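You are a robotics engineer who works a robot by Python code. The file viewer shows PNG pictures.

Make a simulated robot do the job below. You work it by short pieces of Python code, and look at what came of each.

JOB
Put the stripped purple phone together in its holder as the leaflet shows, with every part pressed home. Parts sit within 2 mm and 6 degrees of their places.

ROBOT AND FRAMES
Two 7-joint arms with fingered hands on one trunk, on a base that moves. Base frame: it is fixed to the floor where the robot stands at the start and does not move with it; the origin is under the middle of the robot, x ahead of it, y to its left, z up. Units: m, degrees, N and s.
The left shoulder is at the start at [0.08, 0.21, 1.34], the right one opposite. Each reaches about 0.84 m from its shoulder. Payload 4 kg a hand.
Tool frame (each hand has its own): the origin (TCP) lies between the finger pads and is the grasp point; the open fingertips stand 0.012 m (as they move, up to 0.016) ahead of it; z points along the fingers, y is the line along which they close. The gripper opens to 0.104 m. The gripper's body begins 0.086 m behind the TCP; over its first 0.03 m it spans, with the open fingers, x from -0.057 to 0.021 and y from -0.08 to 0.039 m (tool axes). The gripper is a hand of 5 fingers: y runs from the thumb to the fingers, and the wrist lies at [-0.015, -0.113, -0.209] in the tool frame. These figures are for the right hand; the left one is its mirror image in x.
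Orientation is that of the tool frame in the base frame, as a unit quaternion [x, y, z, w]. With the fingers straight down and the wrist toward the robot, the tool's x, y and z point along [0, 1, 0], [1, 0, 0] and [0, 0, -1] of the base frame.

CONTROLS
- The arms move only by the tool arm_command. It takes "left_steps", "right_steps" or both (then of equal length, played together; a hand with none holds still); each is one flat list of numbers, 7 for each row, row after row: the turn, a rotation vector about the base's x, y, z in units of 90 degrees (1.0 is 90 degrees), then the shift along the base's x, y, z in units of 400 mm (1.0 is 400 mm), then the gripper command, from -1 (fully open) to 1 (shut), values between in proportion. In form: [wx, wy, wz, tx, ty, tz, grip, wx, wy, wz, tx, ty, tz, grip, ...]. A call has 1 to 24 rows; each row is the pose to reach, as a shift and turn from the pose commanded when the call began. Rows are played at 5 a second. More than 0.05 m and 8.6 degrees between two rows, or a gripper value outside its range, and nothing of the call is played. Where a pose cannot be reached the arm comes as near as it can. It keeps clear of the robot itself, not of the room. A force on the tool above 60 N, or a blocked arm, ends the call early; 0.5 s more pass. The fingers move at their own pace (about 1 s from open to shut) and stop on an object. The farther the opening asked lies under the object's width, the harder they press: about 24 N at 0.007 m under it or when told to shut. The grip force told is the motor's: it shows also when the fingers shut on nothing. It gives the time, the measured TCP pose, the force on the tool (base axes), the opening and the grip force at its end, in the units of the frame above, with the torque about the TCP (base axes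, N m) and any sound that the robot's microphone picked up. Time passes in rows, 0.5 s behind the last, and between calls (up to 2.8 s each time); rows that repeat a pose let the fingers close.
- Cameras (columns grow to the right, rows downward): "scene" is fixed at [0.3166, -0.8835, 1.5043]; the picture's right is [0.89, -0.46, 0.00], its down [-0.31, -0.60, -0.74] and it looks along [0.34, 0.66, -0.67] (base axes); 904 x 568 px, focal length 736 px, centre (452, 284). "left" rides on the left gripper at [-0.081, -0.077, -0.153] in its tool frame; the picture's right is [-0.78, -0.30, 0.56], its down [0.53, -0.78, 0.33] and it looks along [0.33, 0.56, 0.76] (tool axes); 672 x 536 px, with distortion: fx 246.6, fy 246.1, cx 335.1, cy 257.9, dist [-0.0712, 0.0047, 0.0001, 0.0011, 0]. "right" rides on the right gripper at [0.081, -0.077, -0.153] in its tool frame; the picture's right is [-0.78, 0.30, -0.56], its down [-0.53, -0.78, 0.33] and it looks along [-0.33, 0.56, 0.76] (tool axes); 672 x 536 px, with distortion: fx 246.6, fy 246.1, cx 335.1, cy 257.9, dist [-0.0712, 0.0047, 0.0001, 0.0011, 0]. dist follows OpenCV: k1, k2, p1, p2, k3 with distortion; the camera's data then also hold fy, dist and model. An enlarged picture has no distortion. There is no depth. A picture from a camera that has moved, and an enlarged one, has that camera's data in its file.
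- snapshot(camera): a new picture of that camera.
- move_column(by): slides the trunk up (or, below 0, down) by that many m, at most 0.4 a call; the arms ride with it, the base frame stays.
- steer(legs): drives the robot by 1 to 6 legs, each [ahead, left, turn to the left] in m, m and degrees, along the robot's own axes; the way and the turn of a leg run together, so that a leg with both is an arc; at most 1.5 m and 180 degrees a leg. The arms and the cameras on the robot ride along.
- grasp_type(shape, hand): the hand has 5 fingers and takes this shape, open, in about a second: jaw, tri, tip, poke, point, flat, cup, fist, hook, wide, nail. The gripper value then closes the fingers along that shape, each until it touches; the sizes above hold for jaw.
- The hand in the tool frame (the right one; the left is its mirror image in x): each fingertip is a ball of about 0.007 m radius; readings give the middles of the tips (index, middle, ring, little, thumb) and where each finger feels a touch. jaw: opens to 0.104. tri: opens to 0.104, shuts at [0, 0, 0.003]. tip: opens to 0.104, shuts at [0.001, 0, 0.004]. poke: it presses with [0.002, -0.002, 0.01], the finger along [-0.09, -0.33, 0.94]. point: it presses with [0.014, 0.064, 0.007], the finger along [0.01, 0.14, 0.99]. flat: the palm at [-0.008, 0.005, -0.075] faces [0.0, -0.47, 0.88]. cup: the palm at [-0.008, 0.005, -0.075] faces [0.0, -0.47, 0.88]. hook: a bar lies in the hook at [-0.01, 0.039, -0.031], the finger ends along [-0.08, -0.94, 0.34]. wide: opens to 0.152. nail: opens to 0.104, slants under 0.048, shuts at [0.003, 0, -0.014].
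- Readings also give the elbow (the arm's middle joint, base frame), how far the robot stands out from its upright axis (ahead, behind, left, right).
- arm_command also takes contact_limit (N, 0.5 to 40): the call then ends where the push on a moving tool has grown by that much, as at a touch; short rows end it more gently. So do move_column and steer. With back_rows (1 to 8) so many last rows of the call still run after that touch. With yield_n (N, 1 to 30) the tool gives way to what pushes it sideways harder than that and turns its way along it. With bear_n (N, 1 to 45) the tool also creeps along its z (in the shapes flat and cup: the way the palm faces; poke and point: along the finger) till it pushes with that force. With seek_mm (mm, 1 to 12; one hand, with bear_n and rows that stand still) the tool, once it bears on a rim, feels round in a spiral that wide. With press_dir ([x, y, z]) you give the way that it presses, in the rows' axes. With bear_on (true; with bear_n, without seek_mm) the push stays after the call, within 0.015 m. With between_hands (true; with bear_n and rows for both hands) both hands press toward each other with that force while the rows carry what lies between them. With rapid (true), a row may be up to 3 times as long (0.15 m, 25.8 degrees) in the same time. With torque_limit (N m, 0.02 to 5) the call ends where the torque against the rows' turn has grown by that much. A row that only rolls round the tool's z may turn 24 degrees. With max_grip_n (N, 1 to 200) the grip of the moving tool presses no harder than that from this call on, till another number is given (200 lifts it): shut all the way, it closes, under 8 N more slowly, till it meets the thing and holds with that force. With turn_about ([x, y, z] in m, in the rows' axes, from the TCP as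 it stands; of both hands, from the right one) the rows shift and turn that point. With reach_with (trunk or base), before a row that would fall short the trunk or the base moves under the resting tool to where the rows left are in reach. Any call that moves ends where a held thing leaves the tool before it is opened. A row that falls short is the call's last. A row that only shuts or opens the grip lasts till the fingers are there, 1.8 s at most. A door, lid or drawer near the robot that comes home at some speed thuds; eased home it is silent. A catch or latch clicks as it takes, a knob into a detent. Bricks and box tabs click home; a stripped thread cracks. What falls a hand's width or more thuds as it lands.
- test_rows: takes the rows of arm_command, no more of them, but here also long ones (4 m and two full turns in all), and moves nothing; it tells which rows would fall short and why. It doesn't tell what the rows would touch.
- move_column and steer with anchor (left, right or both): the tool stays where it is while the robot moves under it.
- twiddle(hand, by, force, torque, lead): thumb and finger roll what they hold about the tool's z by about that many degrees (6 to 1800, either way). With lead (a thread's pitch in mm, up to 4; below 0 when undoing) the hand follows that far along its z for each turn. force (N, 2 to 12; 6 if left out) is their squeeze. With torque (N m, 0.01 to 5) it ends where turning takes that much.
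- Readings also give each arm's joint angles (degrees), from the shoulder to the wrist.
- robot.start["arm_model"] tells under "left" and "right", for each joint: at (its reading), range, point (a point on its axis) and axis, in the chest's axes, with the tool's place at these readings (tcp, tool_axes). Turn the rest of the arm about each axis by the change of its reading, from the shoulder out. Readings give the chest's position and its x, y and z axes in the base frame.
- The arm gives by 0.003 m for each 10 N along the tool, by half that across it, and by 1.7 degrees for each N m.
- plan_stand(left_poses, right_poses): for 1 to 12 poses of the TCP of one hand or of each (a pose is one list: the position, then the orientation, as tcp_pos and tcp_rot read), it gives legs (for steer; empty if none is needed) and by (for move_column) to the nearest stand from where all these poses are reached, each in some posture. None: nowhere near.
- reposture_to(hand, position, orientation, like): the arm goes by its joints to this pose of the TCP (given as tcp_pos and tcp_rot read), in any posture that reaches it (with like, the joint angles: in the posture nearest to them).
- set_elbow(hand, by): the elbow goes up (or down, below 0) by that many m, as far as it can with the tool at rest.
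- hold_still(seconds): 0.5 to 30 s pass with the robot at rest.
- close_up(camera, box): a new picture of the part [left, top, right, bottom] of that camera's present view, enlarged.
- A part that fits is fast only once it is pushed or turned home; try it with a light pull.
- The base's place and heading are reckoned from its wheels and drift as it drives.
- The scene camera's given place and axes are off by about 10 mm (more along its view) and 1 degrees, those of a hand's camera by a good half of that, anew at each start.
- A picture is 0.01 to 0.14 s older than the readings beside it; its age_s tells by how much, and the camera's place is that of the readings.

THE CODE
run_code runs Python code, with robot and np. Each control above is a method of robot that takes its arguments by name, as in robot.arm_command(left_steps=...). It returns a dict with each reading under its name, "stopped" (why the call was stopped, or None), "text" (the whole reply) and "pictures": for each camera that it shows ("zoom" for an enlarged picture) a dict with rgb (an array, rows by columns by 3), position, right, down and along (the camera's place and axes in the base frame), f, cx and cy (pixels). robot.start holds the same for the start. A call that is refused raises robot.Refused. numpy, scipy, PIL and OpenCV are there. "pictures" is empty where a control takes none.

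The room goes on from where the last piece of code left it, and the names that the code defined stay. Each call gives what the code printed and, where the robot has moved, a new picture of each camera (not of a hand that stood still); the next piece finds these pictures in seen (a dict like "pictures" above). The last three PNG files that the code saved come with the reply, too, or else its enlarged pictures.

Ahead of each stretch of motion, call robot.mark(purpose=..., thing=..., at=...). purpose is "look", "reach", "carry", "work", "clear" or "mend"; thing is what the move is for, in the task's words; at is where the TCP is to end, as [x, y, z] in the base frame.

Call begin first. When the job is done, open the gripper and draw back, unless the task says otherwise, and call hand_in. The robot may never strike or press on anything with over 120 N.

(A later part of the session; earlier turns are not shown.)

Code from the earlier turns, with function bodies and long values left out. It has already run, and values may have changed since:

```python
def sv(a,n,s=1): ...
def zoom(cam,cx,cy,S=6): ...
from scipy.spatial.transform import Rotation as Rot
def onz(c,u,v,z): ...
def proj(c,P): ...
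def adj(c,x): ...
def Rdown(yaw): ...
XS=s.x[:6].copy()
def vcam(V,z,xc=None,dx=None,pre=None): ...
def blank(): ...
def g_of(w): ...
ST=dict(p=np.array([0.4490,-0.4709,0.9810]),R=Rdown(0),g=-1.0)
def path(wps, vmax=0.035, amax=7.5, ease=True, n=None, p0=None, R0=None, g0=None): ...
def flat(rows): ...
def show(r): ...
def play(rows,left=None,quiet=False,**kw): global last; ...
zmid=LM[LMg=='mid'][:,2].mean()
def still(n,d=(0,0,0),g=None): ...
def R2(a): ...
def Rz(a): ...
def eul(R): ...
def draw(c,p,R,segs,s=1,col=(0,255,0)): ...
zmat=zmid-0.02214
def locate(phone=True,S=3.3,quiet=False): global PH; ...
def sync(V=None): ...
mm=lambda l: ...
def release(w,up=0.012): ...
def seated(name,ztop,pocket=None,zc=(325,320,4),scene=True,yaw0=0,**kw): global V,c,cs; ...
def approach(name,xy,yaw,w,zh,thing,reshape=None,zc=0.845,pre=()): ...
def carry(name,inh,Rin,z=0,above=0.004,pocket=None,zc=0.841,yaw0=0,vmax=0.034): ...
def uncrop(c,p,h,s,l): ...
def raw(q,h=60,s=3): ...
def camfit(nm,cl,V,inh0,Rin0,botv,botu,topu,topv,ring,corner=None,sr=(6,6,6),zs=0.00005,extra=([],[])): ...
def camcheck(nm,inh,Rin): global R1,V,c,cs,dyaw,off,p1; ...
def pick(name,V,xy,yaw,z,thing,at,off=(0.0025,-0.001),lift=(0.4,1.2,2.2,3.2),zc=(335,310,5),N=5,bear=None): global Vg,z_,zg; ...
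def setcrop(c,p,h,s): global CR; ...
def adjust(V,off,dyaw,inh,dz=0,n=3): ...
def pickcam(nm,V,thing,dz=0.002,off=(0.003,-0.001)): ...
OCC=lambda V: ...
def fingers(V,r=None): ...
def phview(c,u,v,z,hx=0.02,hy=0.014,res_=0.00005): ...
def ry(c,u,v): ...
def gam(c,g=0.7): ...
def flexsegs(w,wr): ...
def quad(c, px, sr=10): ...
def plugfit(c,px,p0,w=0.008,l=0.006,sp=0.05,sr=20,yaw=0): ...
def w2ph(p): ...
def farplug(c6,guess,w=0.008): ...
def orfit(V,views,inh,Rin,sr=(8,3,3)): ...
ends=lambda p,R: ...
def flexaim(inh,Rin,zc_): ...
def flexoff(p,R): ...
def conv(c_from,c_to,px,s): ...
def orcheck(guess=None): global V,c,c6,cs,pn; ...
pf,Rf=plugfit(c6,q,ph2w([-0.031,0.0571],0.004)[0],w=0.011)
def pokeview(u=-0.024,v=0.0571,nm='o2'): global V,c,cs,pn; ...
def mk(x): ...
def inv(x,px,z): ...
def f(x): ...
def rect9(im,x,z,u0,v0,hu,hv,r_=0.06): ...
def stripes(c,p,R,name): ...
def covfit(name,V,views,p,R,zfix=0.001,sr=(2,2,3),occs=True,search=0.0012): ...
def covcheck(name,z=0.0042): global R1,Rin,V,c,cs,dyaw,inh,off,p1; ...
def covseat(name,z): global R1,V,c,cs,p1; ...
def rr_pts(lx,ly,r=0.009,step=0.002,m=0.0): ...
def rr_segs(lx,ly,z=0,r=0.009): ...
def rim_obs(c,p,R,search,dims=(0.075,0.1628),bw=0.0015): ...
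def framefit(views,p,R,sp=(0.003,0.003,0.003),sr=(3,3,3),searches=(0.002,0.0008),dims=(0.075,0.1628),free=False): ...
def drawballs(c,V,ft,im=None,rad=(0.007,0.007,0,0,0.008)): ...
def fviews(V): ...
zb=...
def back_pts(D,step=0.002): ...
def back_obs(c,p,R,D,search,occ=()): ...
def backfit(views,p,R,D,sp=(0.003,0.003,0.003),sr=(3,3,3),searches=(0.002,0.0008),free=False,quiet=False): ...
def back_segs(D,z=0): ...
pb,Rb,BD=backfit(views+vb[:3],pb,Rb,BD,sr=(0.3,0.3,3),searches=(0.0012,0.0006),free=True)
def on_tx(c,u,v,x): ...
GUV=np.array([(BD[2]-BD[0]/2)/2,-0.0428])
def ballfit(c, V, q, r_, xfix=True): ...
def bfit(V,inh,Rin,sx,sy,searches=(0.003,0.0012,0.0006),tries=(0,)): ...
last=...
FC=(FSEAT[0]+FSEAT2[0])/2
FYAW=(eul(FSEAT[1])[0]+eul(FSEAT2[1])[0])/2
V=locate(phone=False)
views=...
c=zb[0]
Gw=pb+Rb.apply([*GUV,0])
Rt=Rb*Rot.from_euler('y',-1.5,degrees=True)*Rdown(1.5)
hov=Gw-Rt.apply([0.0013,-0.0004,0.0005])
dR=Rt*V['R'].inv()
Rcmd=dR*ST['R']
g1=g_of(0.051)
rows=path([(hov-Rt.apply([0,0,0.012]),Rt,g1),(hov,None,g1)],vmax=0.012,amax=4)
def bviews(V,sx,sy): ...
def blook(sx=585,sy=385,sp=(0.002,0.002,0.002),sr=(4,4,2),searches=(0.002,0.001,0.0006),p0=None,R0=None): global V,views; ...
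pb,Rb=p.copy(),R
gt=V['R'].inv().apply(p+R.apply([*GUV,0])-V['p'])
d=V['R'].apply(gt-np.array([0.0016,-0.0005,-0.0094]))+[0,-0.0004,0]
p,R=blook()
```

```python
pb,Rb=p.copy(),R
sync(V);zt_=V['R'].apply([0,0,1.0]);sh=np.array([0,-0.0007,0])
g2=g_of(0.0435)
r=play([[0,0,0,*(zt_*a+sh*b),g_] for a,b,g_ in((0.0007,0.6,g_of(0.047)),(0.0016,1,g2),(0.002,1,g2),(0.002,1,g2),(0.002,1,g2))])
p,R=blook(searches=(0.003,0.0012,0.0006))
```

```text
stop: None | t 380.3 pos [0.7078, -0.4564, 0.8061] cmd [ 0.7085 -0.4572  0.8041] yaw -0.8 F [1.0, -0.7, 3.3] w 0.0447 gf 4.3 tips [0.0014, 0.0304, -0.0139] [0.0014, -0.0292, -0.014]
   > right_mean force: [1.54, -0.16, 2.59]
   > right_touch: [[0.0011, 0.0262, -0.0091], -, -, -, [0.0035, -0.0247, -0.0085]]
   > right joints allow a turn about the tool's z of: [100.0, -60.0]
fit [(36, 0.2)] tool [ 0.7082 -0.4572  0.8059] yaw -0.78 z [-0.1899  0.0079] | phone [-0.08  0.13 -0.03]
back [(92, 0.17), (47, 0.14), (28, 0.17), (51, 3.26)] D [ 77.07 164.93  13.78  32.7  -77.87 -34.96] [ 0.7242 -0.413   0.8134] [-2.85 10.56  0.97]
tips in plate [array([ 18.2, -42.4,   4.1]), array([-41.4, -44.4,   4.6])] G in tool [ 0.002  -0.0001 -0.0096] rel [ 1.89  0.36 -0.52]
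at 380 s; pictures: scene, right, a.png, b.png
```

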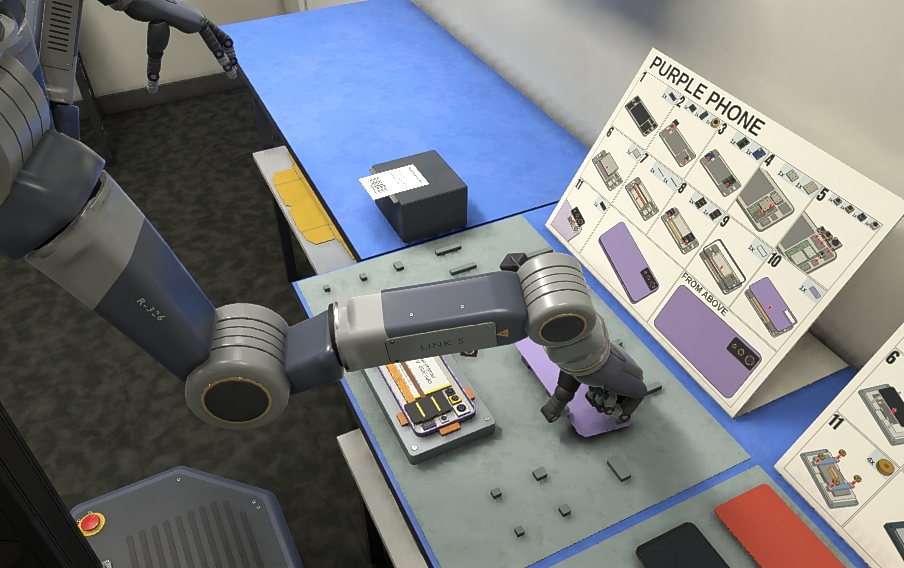

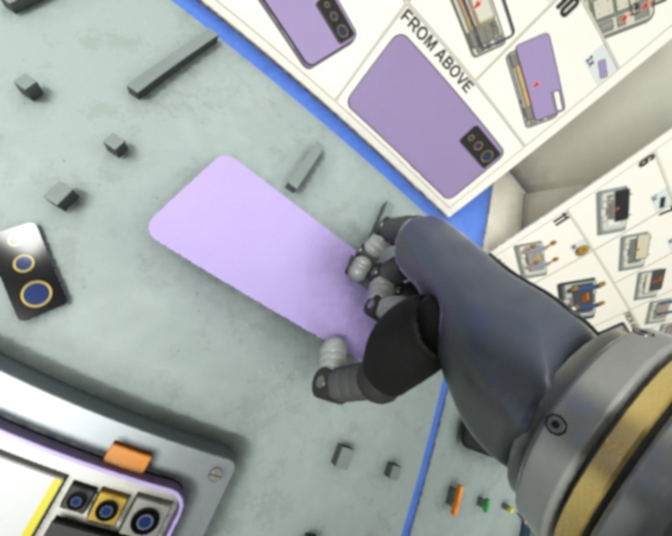

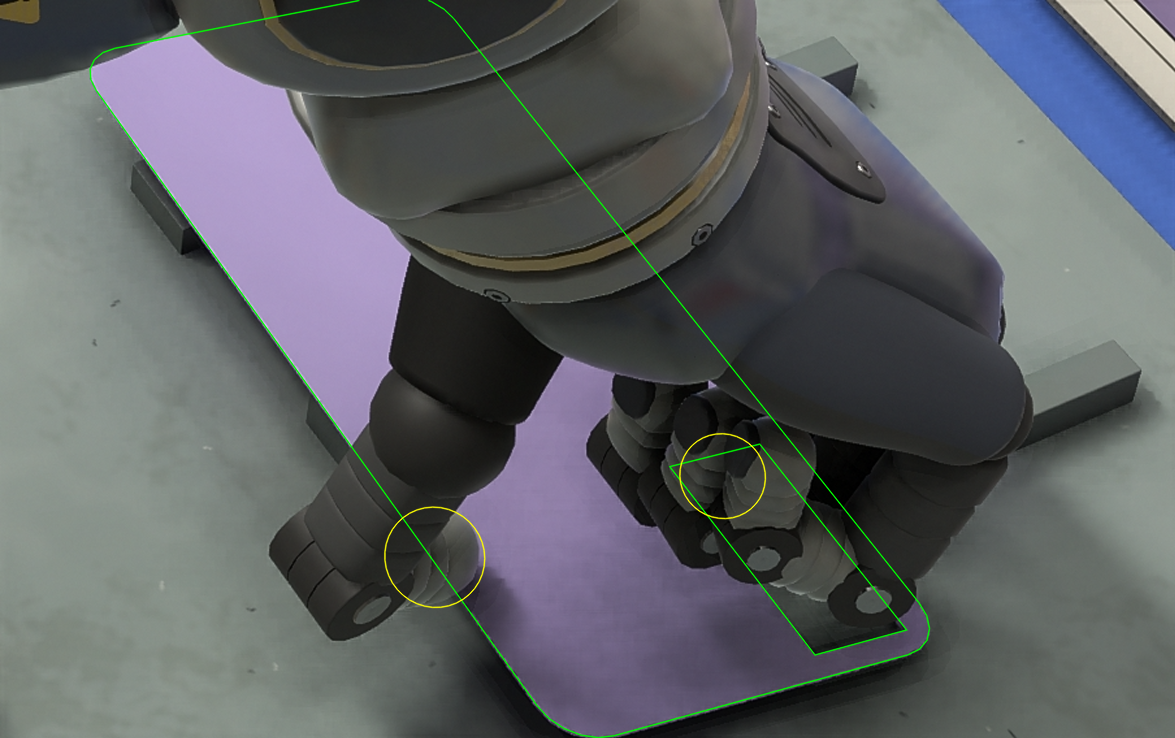

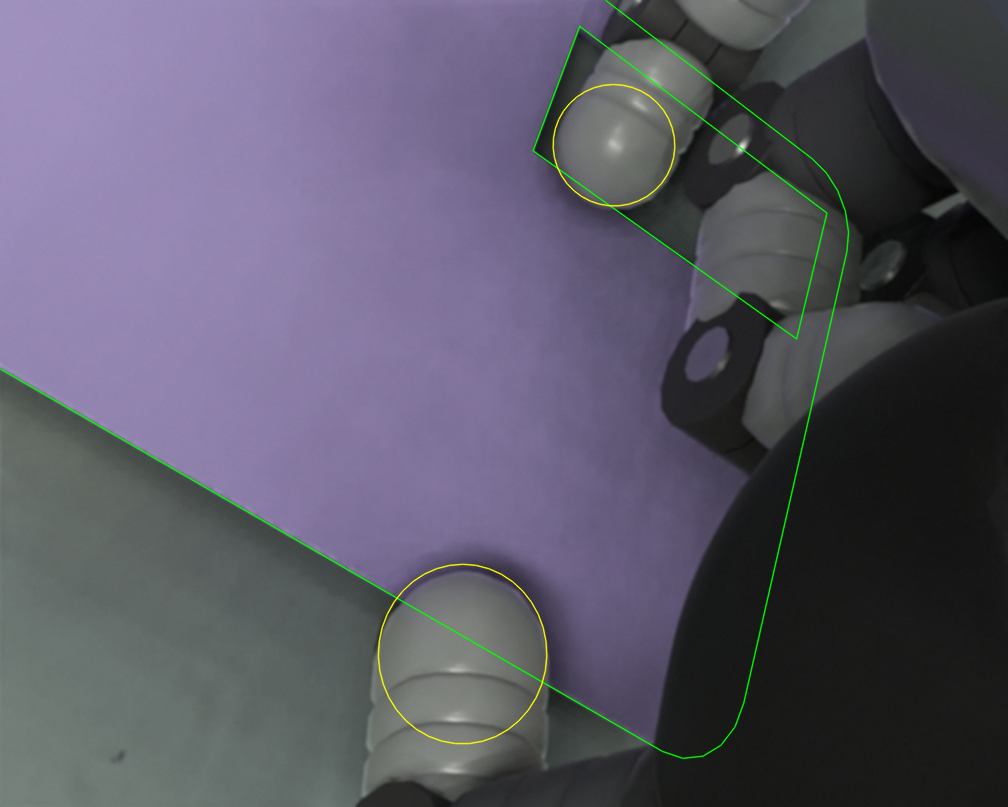

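```python
pb,Rb=p.copy(),R
r=play(still(5,g=1),max_grip_n=6)
p,R=blook(searches=(0.003,0.0012,0.0006))
```

```text
stop: None | t 381.5 pos [0.7075, -0.4562, 0.8059] cmd [ 0.7085 -0.4572  0.8041] yaw -0.8 F [1.6, -0.4, 3.3] w 0.0447 gf 5.3 tips [0.0014, 0.0304, -0.0139] [0.0014, -0.0292, -0.014]
   > right_mean force: [1.17, -0.34, 2.47]
   > right_touch: [[0.0, 0.0269, -0.0092], -, -, -, [0.0028, -0.025, -0.0088]]
   > right joints allow a turn about the tool's z of: [100.0, -60.0]
fit [(36, 0.19)] tool [ 0.7079 -0.457   0.8058] yaw -0.76 z [-0.19    0.0079] | phone [-0.08  0.13 -0.03]
back [(92, 0.15), (47, 0.17), (28, 0.09), (50, 3.15)] D [ 77.07 164.93  13.78  32.7  -77.87 -34.96] [ 0.7243 -0.4131  0.8134] [-2.96 10.92  1.03]
tips in plate [array([ 17.9, -42.1,   4.1]), array([-41.7, -44.2,   4.2])] G in tool [ 0.0018  0.0002 -0.0098] rel [ 2.02  0.01 -0.56]
at 382 s; pictures: scene, a.png, b.png
```

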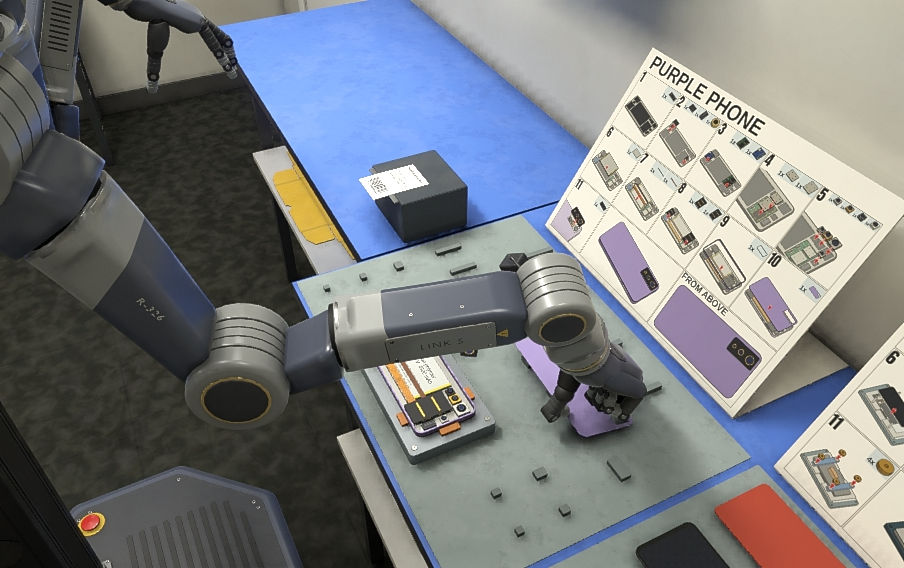

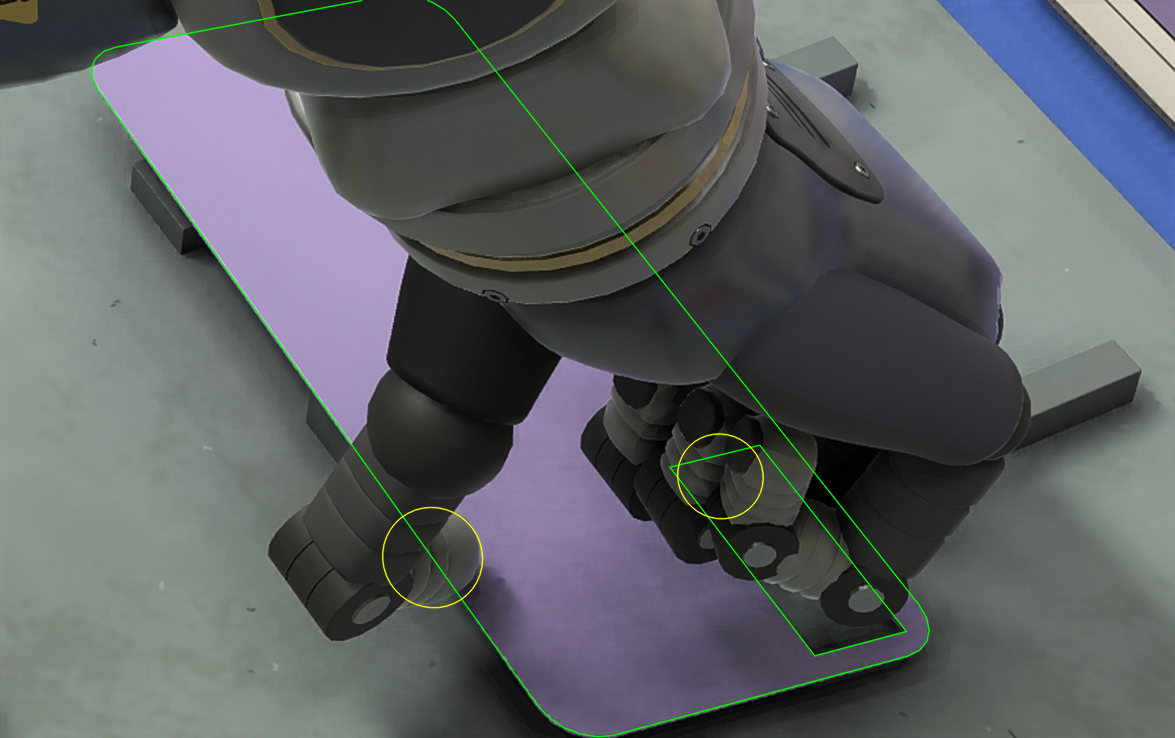

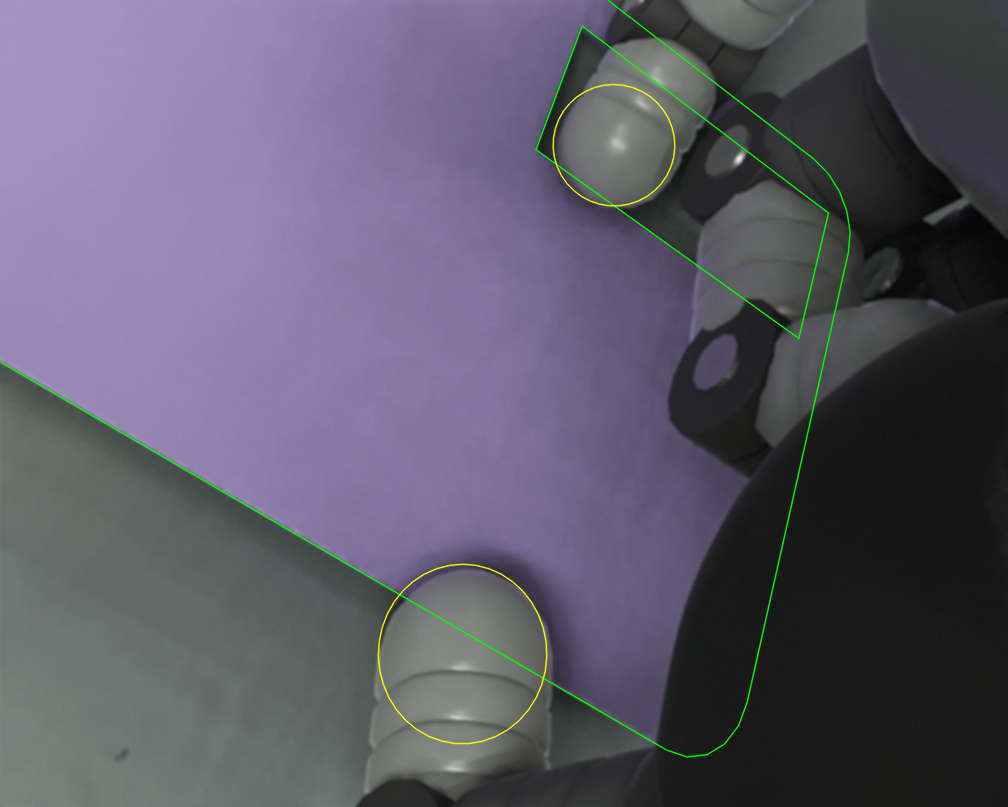

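```python
inh=V['R'].inv().apply(p-V['p']);Rin=V['R'].inv()*R
sync(V);ST['p'][2]-=0.0016
robot.mark(purpose='carry',thing='back',at=[0.5440,-0.3730,0.8225])
r=play([[0,0,0,0,0,z_,1] for z_ in(0.002,0.0045,0.007)])
def track():
    global V,views,inh,Rin,p,R
    V=locate(phone=False,quiet=True);views=bviews(V,585,385)
    p,R,_=backfit(views[:3],V['p']+V['R'].apply(inh),V['R']*Rin,BD,searches=(0.003,0.0012,0.0006),sp=(0.003,0.003,0.003),sr=(5,4,3),quiet=True)
    inh=V['R'].inv().apply(p-V['p']);Rin=V['R'].inv()*R
    E=[V['R'].inv().apply(p+R.apply([u_,GUV[1],0])-V['p'])*1000 for u_ in(BD[2],-BD[0]/2)]
    print('   edges in tool',np.round(E[0],2),np.round(E[1],2),'rel',eul(Rdown(0)*Rin),'abs',eul(R))
track()
for k in range(2):
    last=robot.hold_still(seconds=0.8);show(last);track()
c=vcam(V,zoom('right',280,280,2.3));sv(draw(c,p,R,back_segs(BD),1.4),'b.png');blank()
```

```text
stop: None | t 382.4 pos [0.7069, -0.4549, 0.8116] cmd [ 0.7079 -0.457   0.8112] yaw -0.8 F [-0.4, -0.7, 0.1] w 0.0446 gf 5.6 tips [0.0014, 0.0304, -0.0139] [0.0014, -0.0292, -0.014]
   > right_touch: [[-0.0008, 0.0276, -0.009], -, -, -, [0.0041, -0.0251, -0.0078]]
   > right joints allow a turn about the tool's z of: [100.0, -60.0]
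   edges in tool [ 0.91 26.22 -9.78] [  2.81 -26.06  -9.68] rel [-2.07 -0.13  0.58] abs [-3.03 10.89  1.06]
stop: None | t 383.2 pos [0.707, -0.4548, 0.8115] cmd [ 0.7079 -0.457   0.8112] yaw -0.8 F [0.7, -0.8, 0.2] w 0.0446 gf 5.4 tips [0.0014, 0.0304, -0.0139] [0.0014, -0.0292, -0.014]
   > right_mean force: [0.12, 0.01, 0.13]
   > right_touch: [[-0.0011, 0.0265, -0.0087], -, -, -, [0.0044, -0.025, -0.0082]]
   edges in tool [ 0.9  26.22 -9.76] [  2.79 -26.06  -9.67] rel [-2.07 -0.13  0.59] abs [-3.03 10.91  1.09]
stop: None | t 384.0 pos [0.707, -0.4549, 0.8115] cmd [ 0.7079 -0.457   0.8112] yaw -0.8 F [0.0, -0.2, 0.0] w 0.0446 gf 5.3 tips [0.0014, 0.0304, -0.0139] [0.0014, -0.0292, -0.014]
   > right_mean force: [-0.08, -0.16, -0.21]
   > right_touch: [[-0.0009, 0.0272, -0.0087], -, -, -, [0.004, -0.0248, -0.0082]]
   edges in tool [ 0.91 26.22 -9.77] [  2.8  -26.06  -9.67] rel [-2.07 -0.13  0.58] abs [-3.03 10.91  1.09]
at 384 s; pictures: scene, right, b.png, z.png
```

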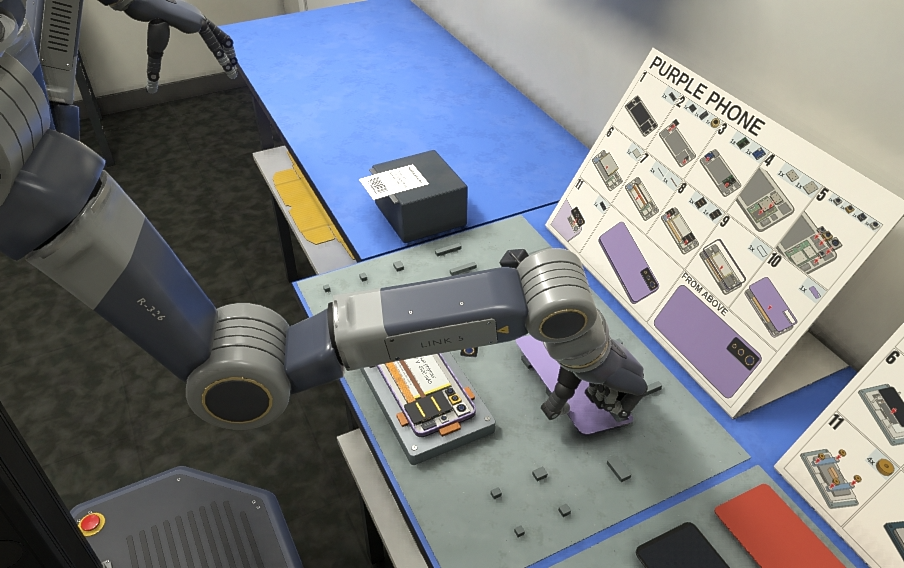

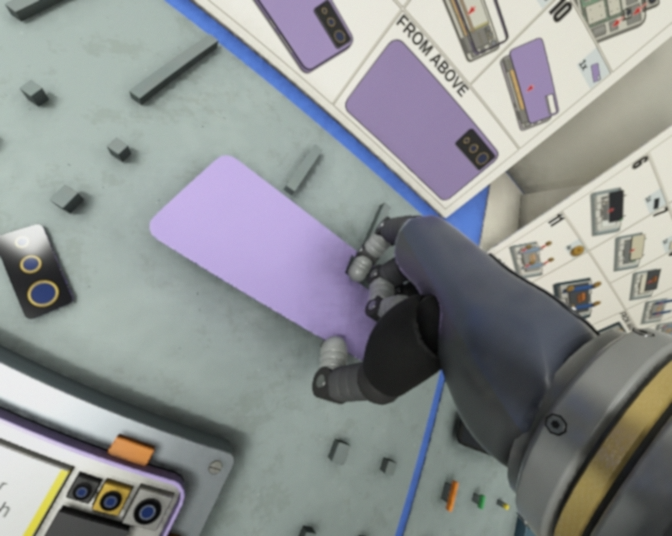

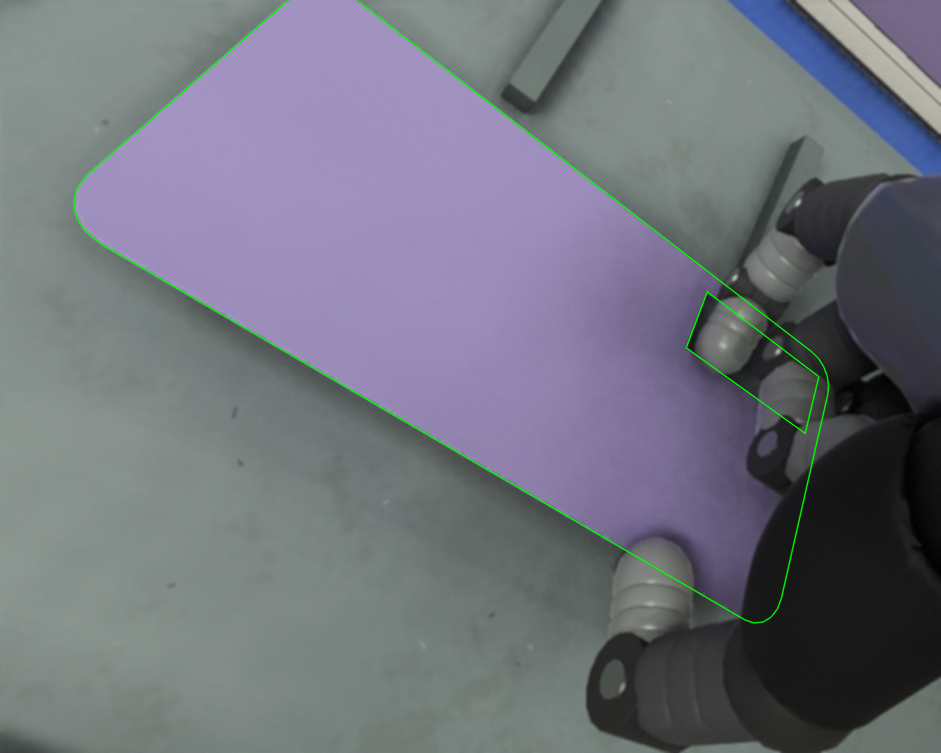

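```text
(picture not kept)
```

```python
sync(V);ST['R']=V['R']
Rt=Rz(FYAW)*Rin.inv()
pt=np.r_[FC[:2],zmid+0.00675+0.0065]-Rt.apply(inh);print(pt,np.degrees((Rt*V['R'].inv()).as_rotvec()))
dR=Rt*V['R'].inv();part=lambda k:Rot.from_rotvec(dR.as_rotvec()*k)*V['R']
d=pt[:2]-ST['p'][:2];d/=np.linalg.norm(d)
wps=[(np.r_[ST['p'][:2]+d*0.012,0.825],part(0.3),1),(np.r_[ST['p'][:2]+d*0.05,0.836],part(0.85),1),(np.r_[ST['p'][:2]+d*0.09,0.837],Rt,1),(np.r_[pt[:2]-d*0.012,0.835],None,1),(pt,None,1)]
rows=path(wps,vmax=0.017,amax=3);print(len(rows))
r=play(rows)
def btrack(tries=None):
    global V,views,inh,Rin,p,R,pf,Rf
    V=locate(phone=False);views=bviews(V,420,383)
    p,R,_=backfit(views[:3],V['p']+V['R'].apply(inh),V['R']*Rin,BD,searches=(0.002,0.001,0.0006),sp=(0.001,0.001,0.001),sr=(2,2,2))
    inh=V['R'].inv().apply(p-V['p']);Rin=V['R'].inv()*R
    print('G in tool',V['R'].inv().apply(p+R.apply([*GUV,0])-V['p']),'off',np.round((p-FC)*1000,2),'yaw',round(eul(R)[0]-FYAW,2))
    im=draw(views[3],p,R,back_segs(BD),1.4);sv(draw(views[3],FC,Rz(FYAW),rr_segs(0.0769,0.1648),im,(255,0,0)),'a.png')
    c=vcam(V,zoom('right',265,265,2.4));im=draw(c,p,R,back_segs(BD),1.6);sv(draw(c,FC,Rz(FYAW),rr_segs(0.0769,0.1648),im,(255,0,0)),'b.png')
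btrack()
```

```text
[ 0.543  -0.374   0.8283] [ -0.9094 -10.9228   1.7104]
14
stop: None | t 387.2 pos [0.5443, -0.3723, 0.8284] cmd [ 0.543  -0.374   0.8283] yaw 0.9 F [0.4, -0.4, -0.5] w 0.0444 gf 4.9 tips [0.0014, 0.0304, -0.0139] [0.0014, -0.0292, -0.014]
   > right_touch: [[-0.0009, 0.0268, -0.0086], -, -, -, [0.0038, -0.025, -0.0081]]
   > right joints allow a turn about the tool's z of: [100.0, -210.0]
fit [(56, 0.23)] tool [ 0.5435 -0.3737  0.8291] yaw 0.85 z [-0.0054 -0.0116] | phone [-0.08  0.13 -0.03]
back [(92, 0.17), (52, 0.18), (29, 0.2)] D [ 77.07 164.93  13.78  32.7  -77.87 -34.96] [ 0.5568 -0.3292  0.8387] [-1.18  0.3  -0.03]
G in tool [ 0.0018  0.     -0.0097] off [0.44 0.33 9.32] yaw 0.03
at 387 s; pictures: scene, right, a.png, b.png
```

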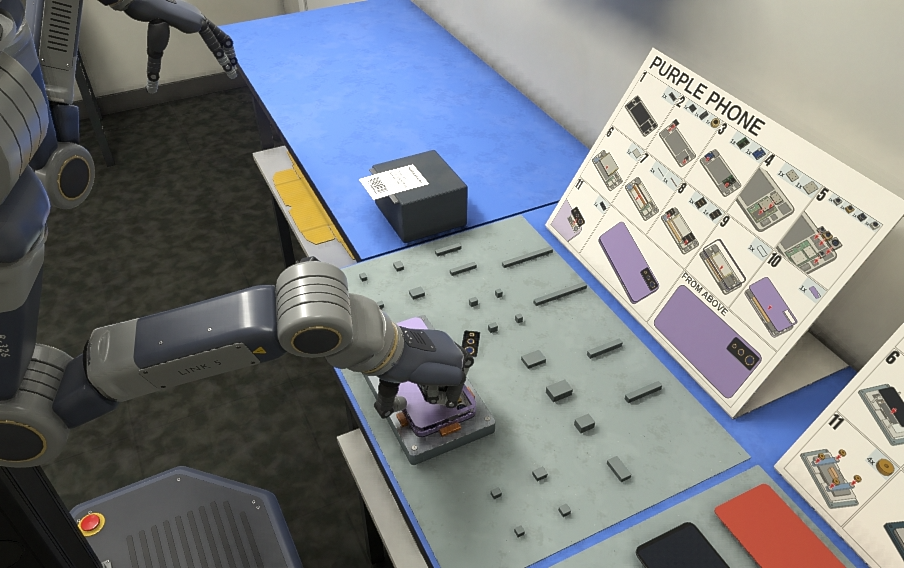

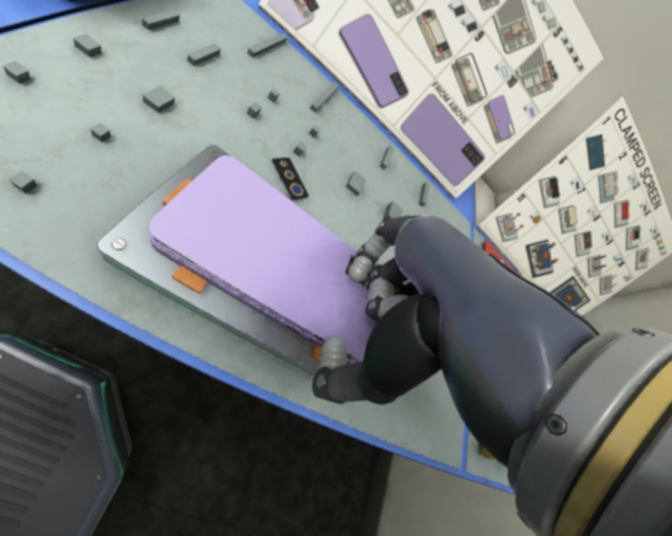

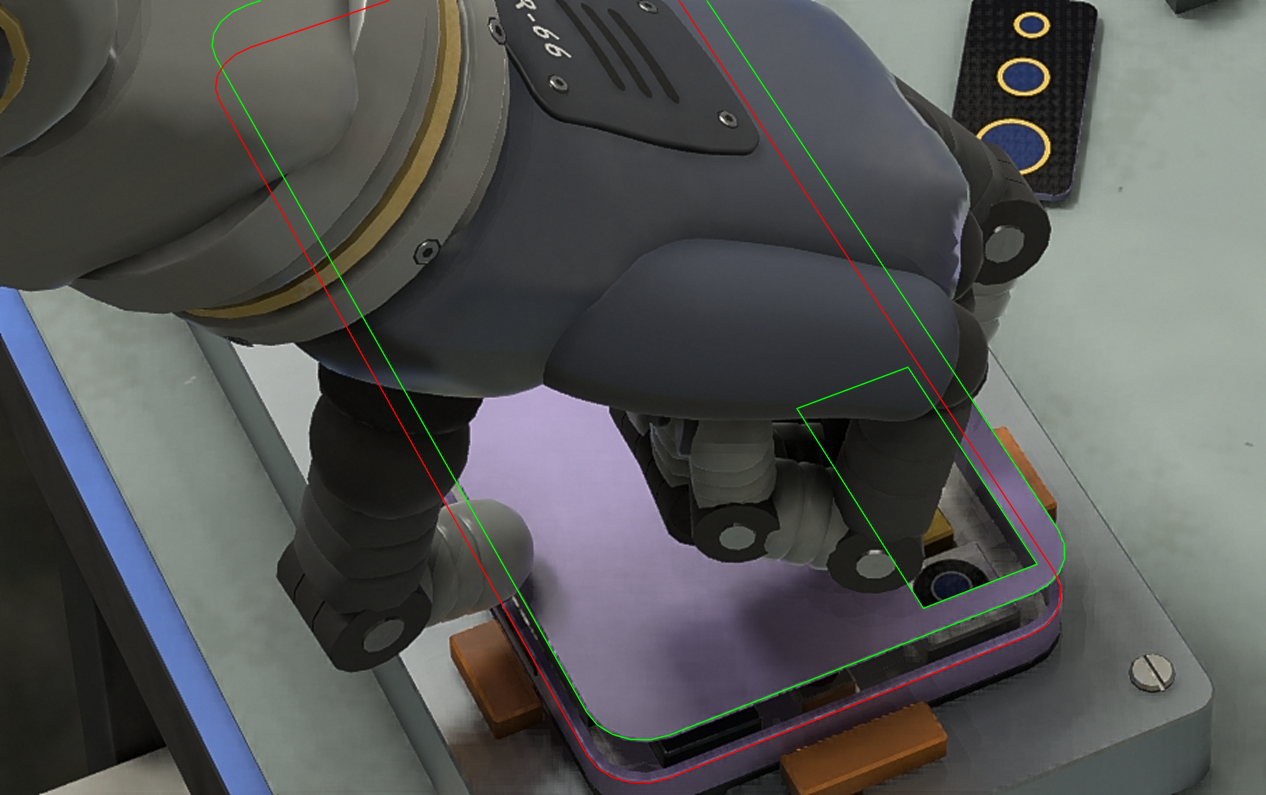

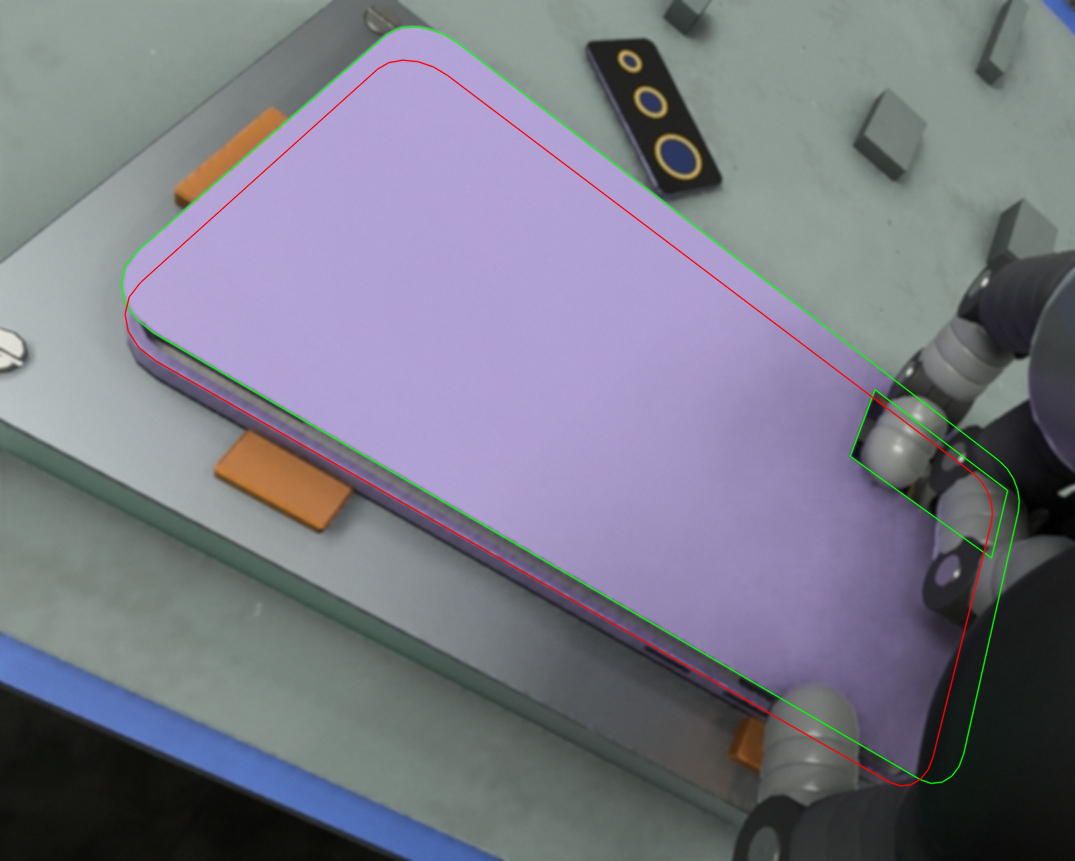

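```python
off=p-FC+np.array([0,0.0004,0])
r=adjust(V,off,0,inh,dz=-0.0050,n=3)
btrack()
```

```text
stop: None | t 388.4 pos [0.5423, -0.3736, 0.823] cmd [ 0.543  -0.3744  0.8241] yaw 0.9 F [-0.6, -0.7, 0.4] w 0.0444 gf 4.8 tips [0.0014, 0.0304, -0.0139] [0.0014, -0.0292, -0.014]
   > right_touch: [[-0.0005, 0.0266, -0.0092], -, -, -, [0.0041, -0.025, -0.008]]
   > right joints allow a turn about the tool's z of: [100.0, -210.0]
fit [(54, 0.22)] tool [ 0.543  -0.3746  0.8244] yaw 0.85 z [-0.0062 -0.0104] | phone [-0.08  0.13 -0.03]
back [(92, 0.14), (51, 0.12), (29, 0.14)] D [ 77.07 164.93  13.78  32.7  -77.87 -34.96] [ 0.5563 -0.3301  0.8341] [-1.15  0.38  0.07]
G in tool [ 0.0018  0.0001 -0.0097] off [-0.03 -0.6   4.65] yaw 0.06
at 388 s; pictures: scene, right, a.png, b.png
```

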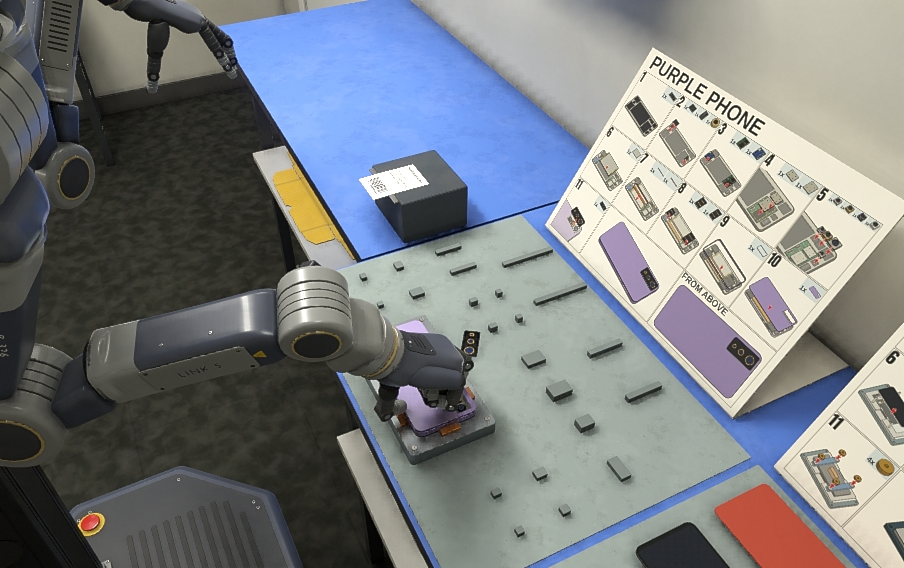

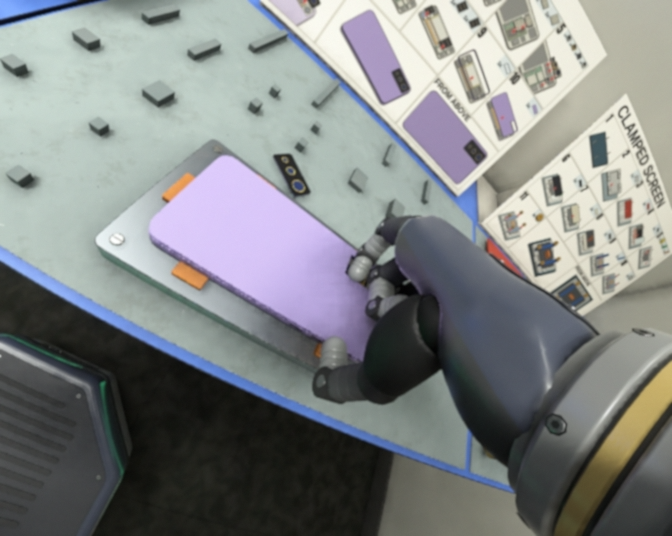

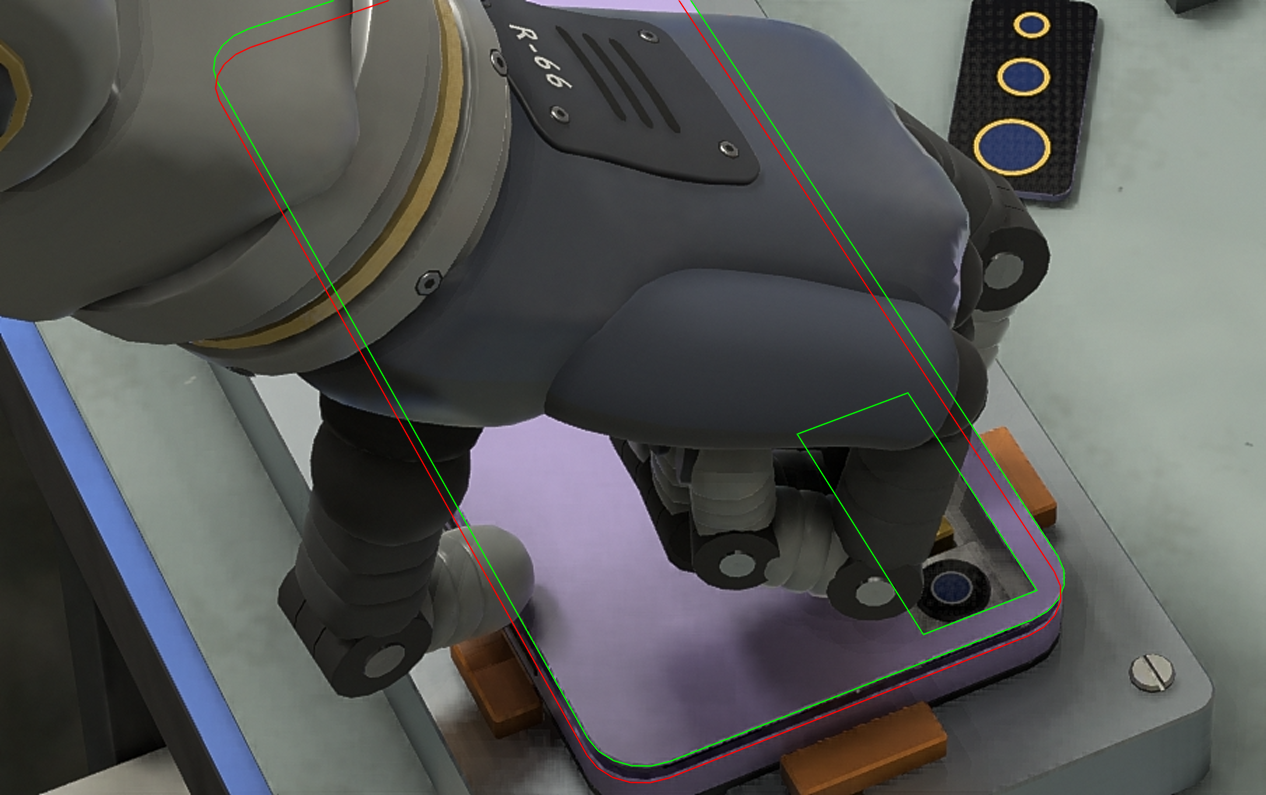

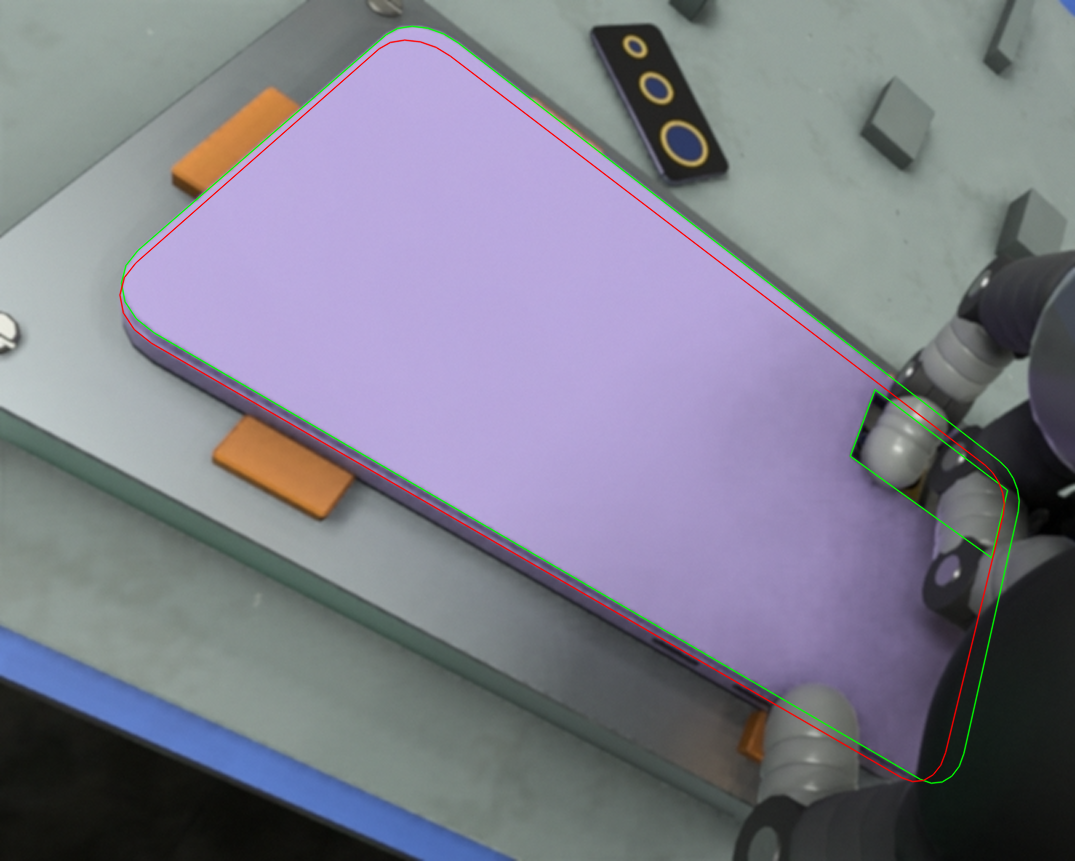

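```python
sync(V);d=np.array([-0.0001,0.0006])
r=play([[0,0,0,*d,-0.0006,1],[0,0,0,*d,-0.0016,1],[0,0,0,*d,-0.002,1],[0,0,0,*d,-0.002,1]],bear_n=2)
btrack()
```

```text
stop: None | t 389.4 pos [0.542, -0.3723, 0.822] cmd [ 0.5429 -0.374   0.822 ] yaw 0.9 F [-0.4, -0.7, 3.7] w 0.0448 gf 4.9 tips [0.0014, 0.0304, -0.0139] [0.0014, -0.0292, -0.014]
   > right_touch: [[0.0003, 0.0265, -0.0091], -, -, -, [0.0028, -0.0248, -0.0076]]
   > right joints allow a turn about the tool's z of: [100.0, -210.0]
fit [(54, 0.12)] tool [ 0.5429 -0.3741  0.8223] yaw 0.84 z [-0.0037 -0.0107] | phone [-0.08  0.13 -0.03]
back [(92, 0.11), (52, 0.06), (29, 0.15)] D [ 77.07 164.93  13.78  32.7  -77.87 -34.96] [ 0.5562 -0.3296  0.8322] [-1.13  0.21  0.25]
G in tool [ 0.0018  0.0001 -0.0098] off [-0.17 -0.07  2.82] yaw 0.08
at 389 s; pictures: scene, a.png, b.png
```

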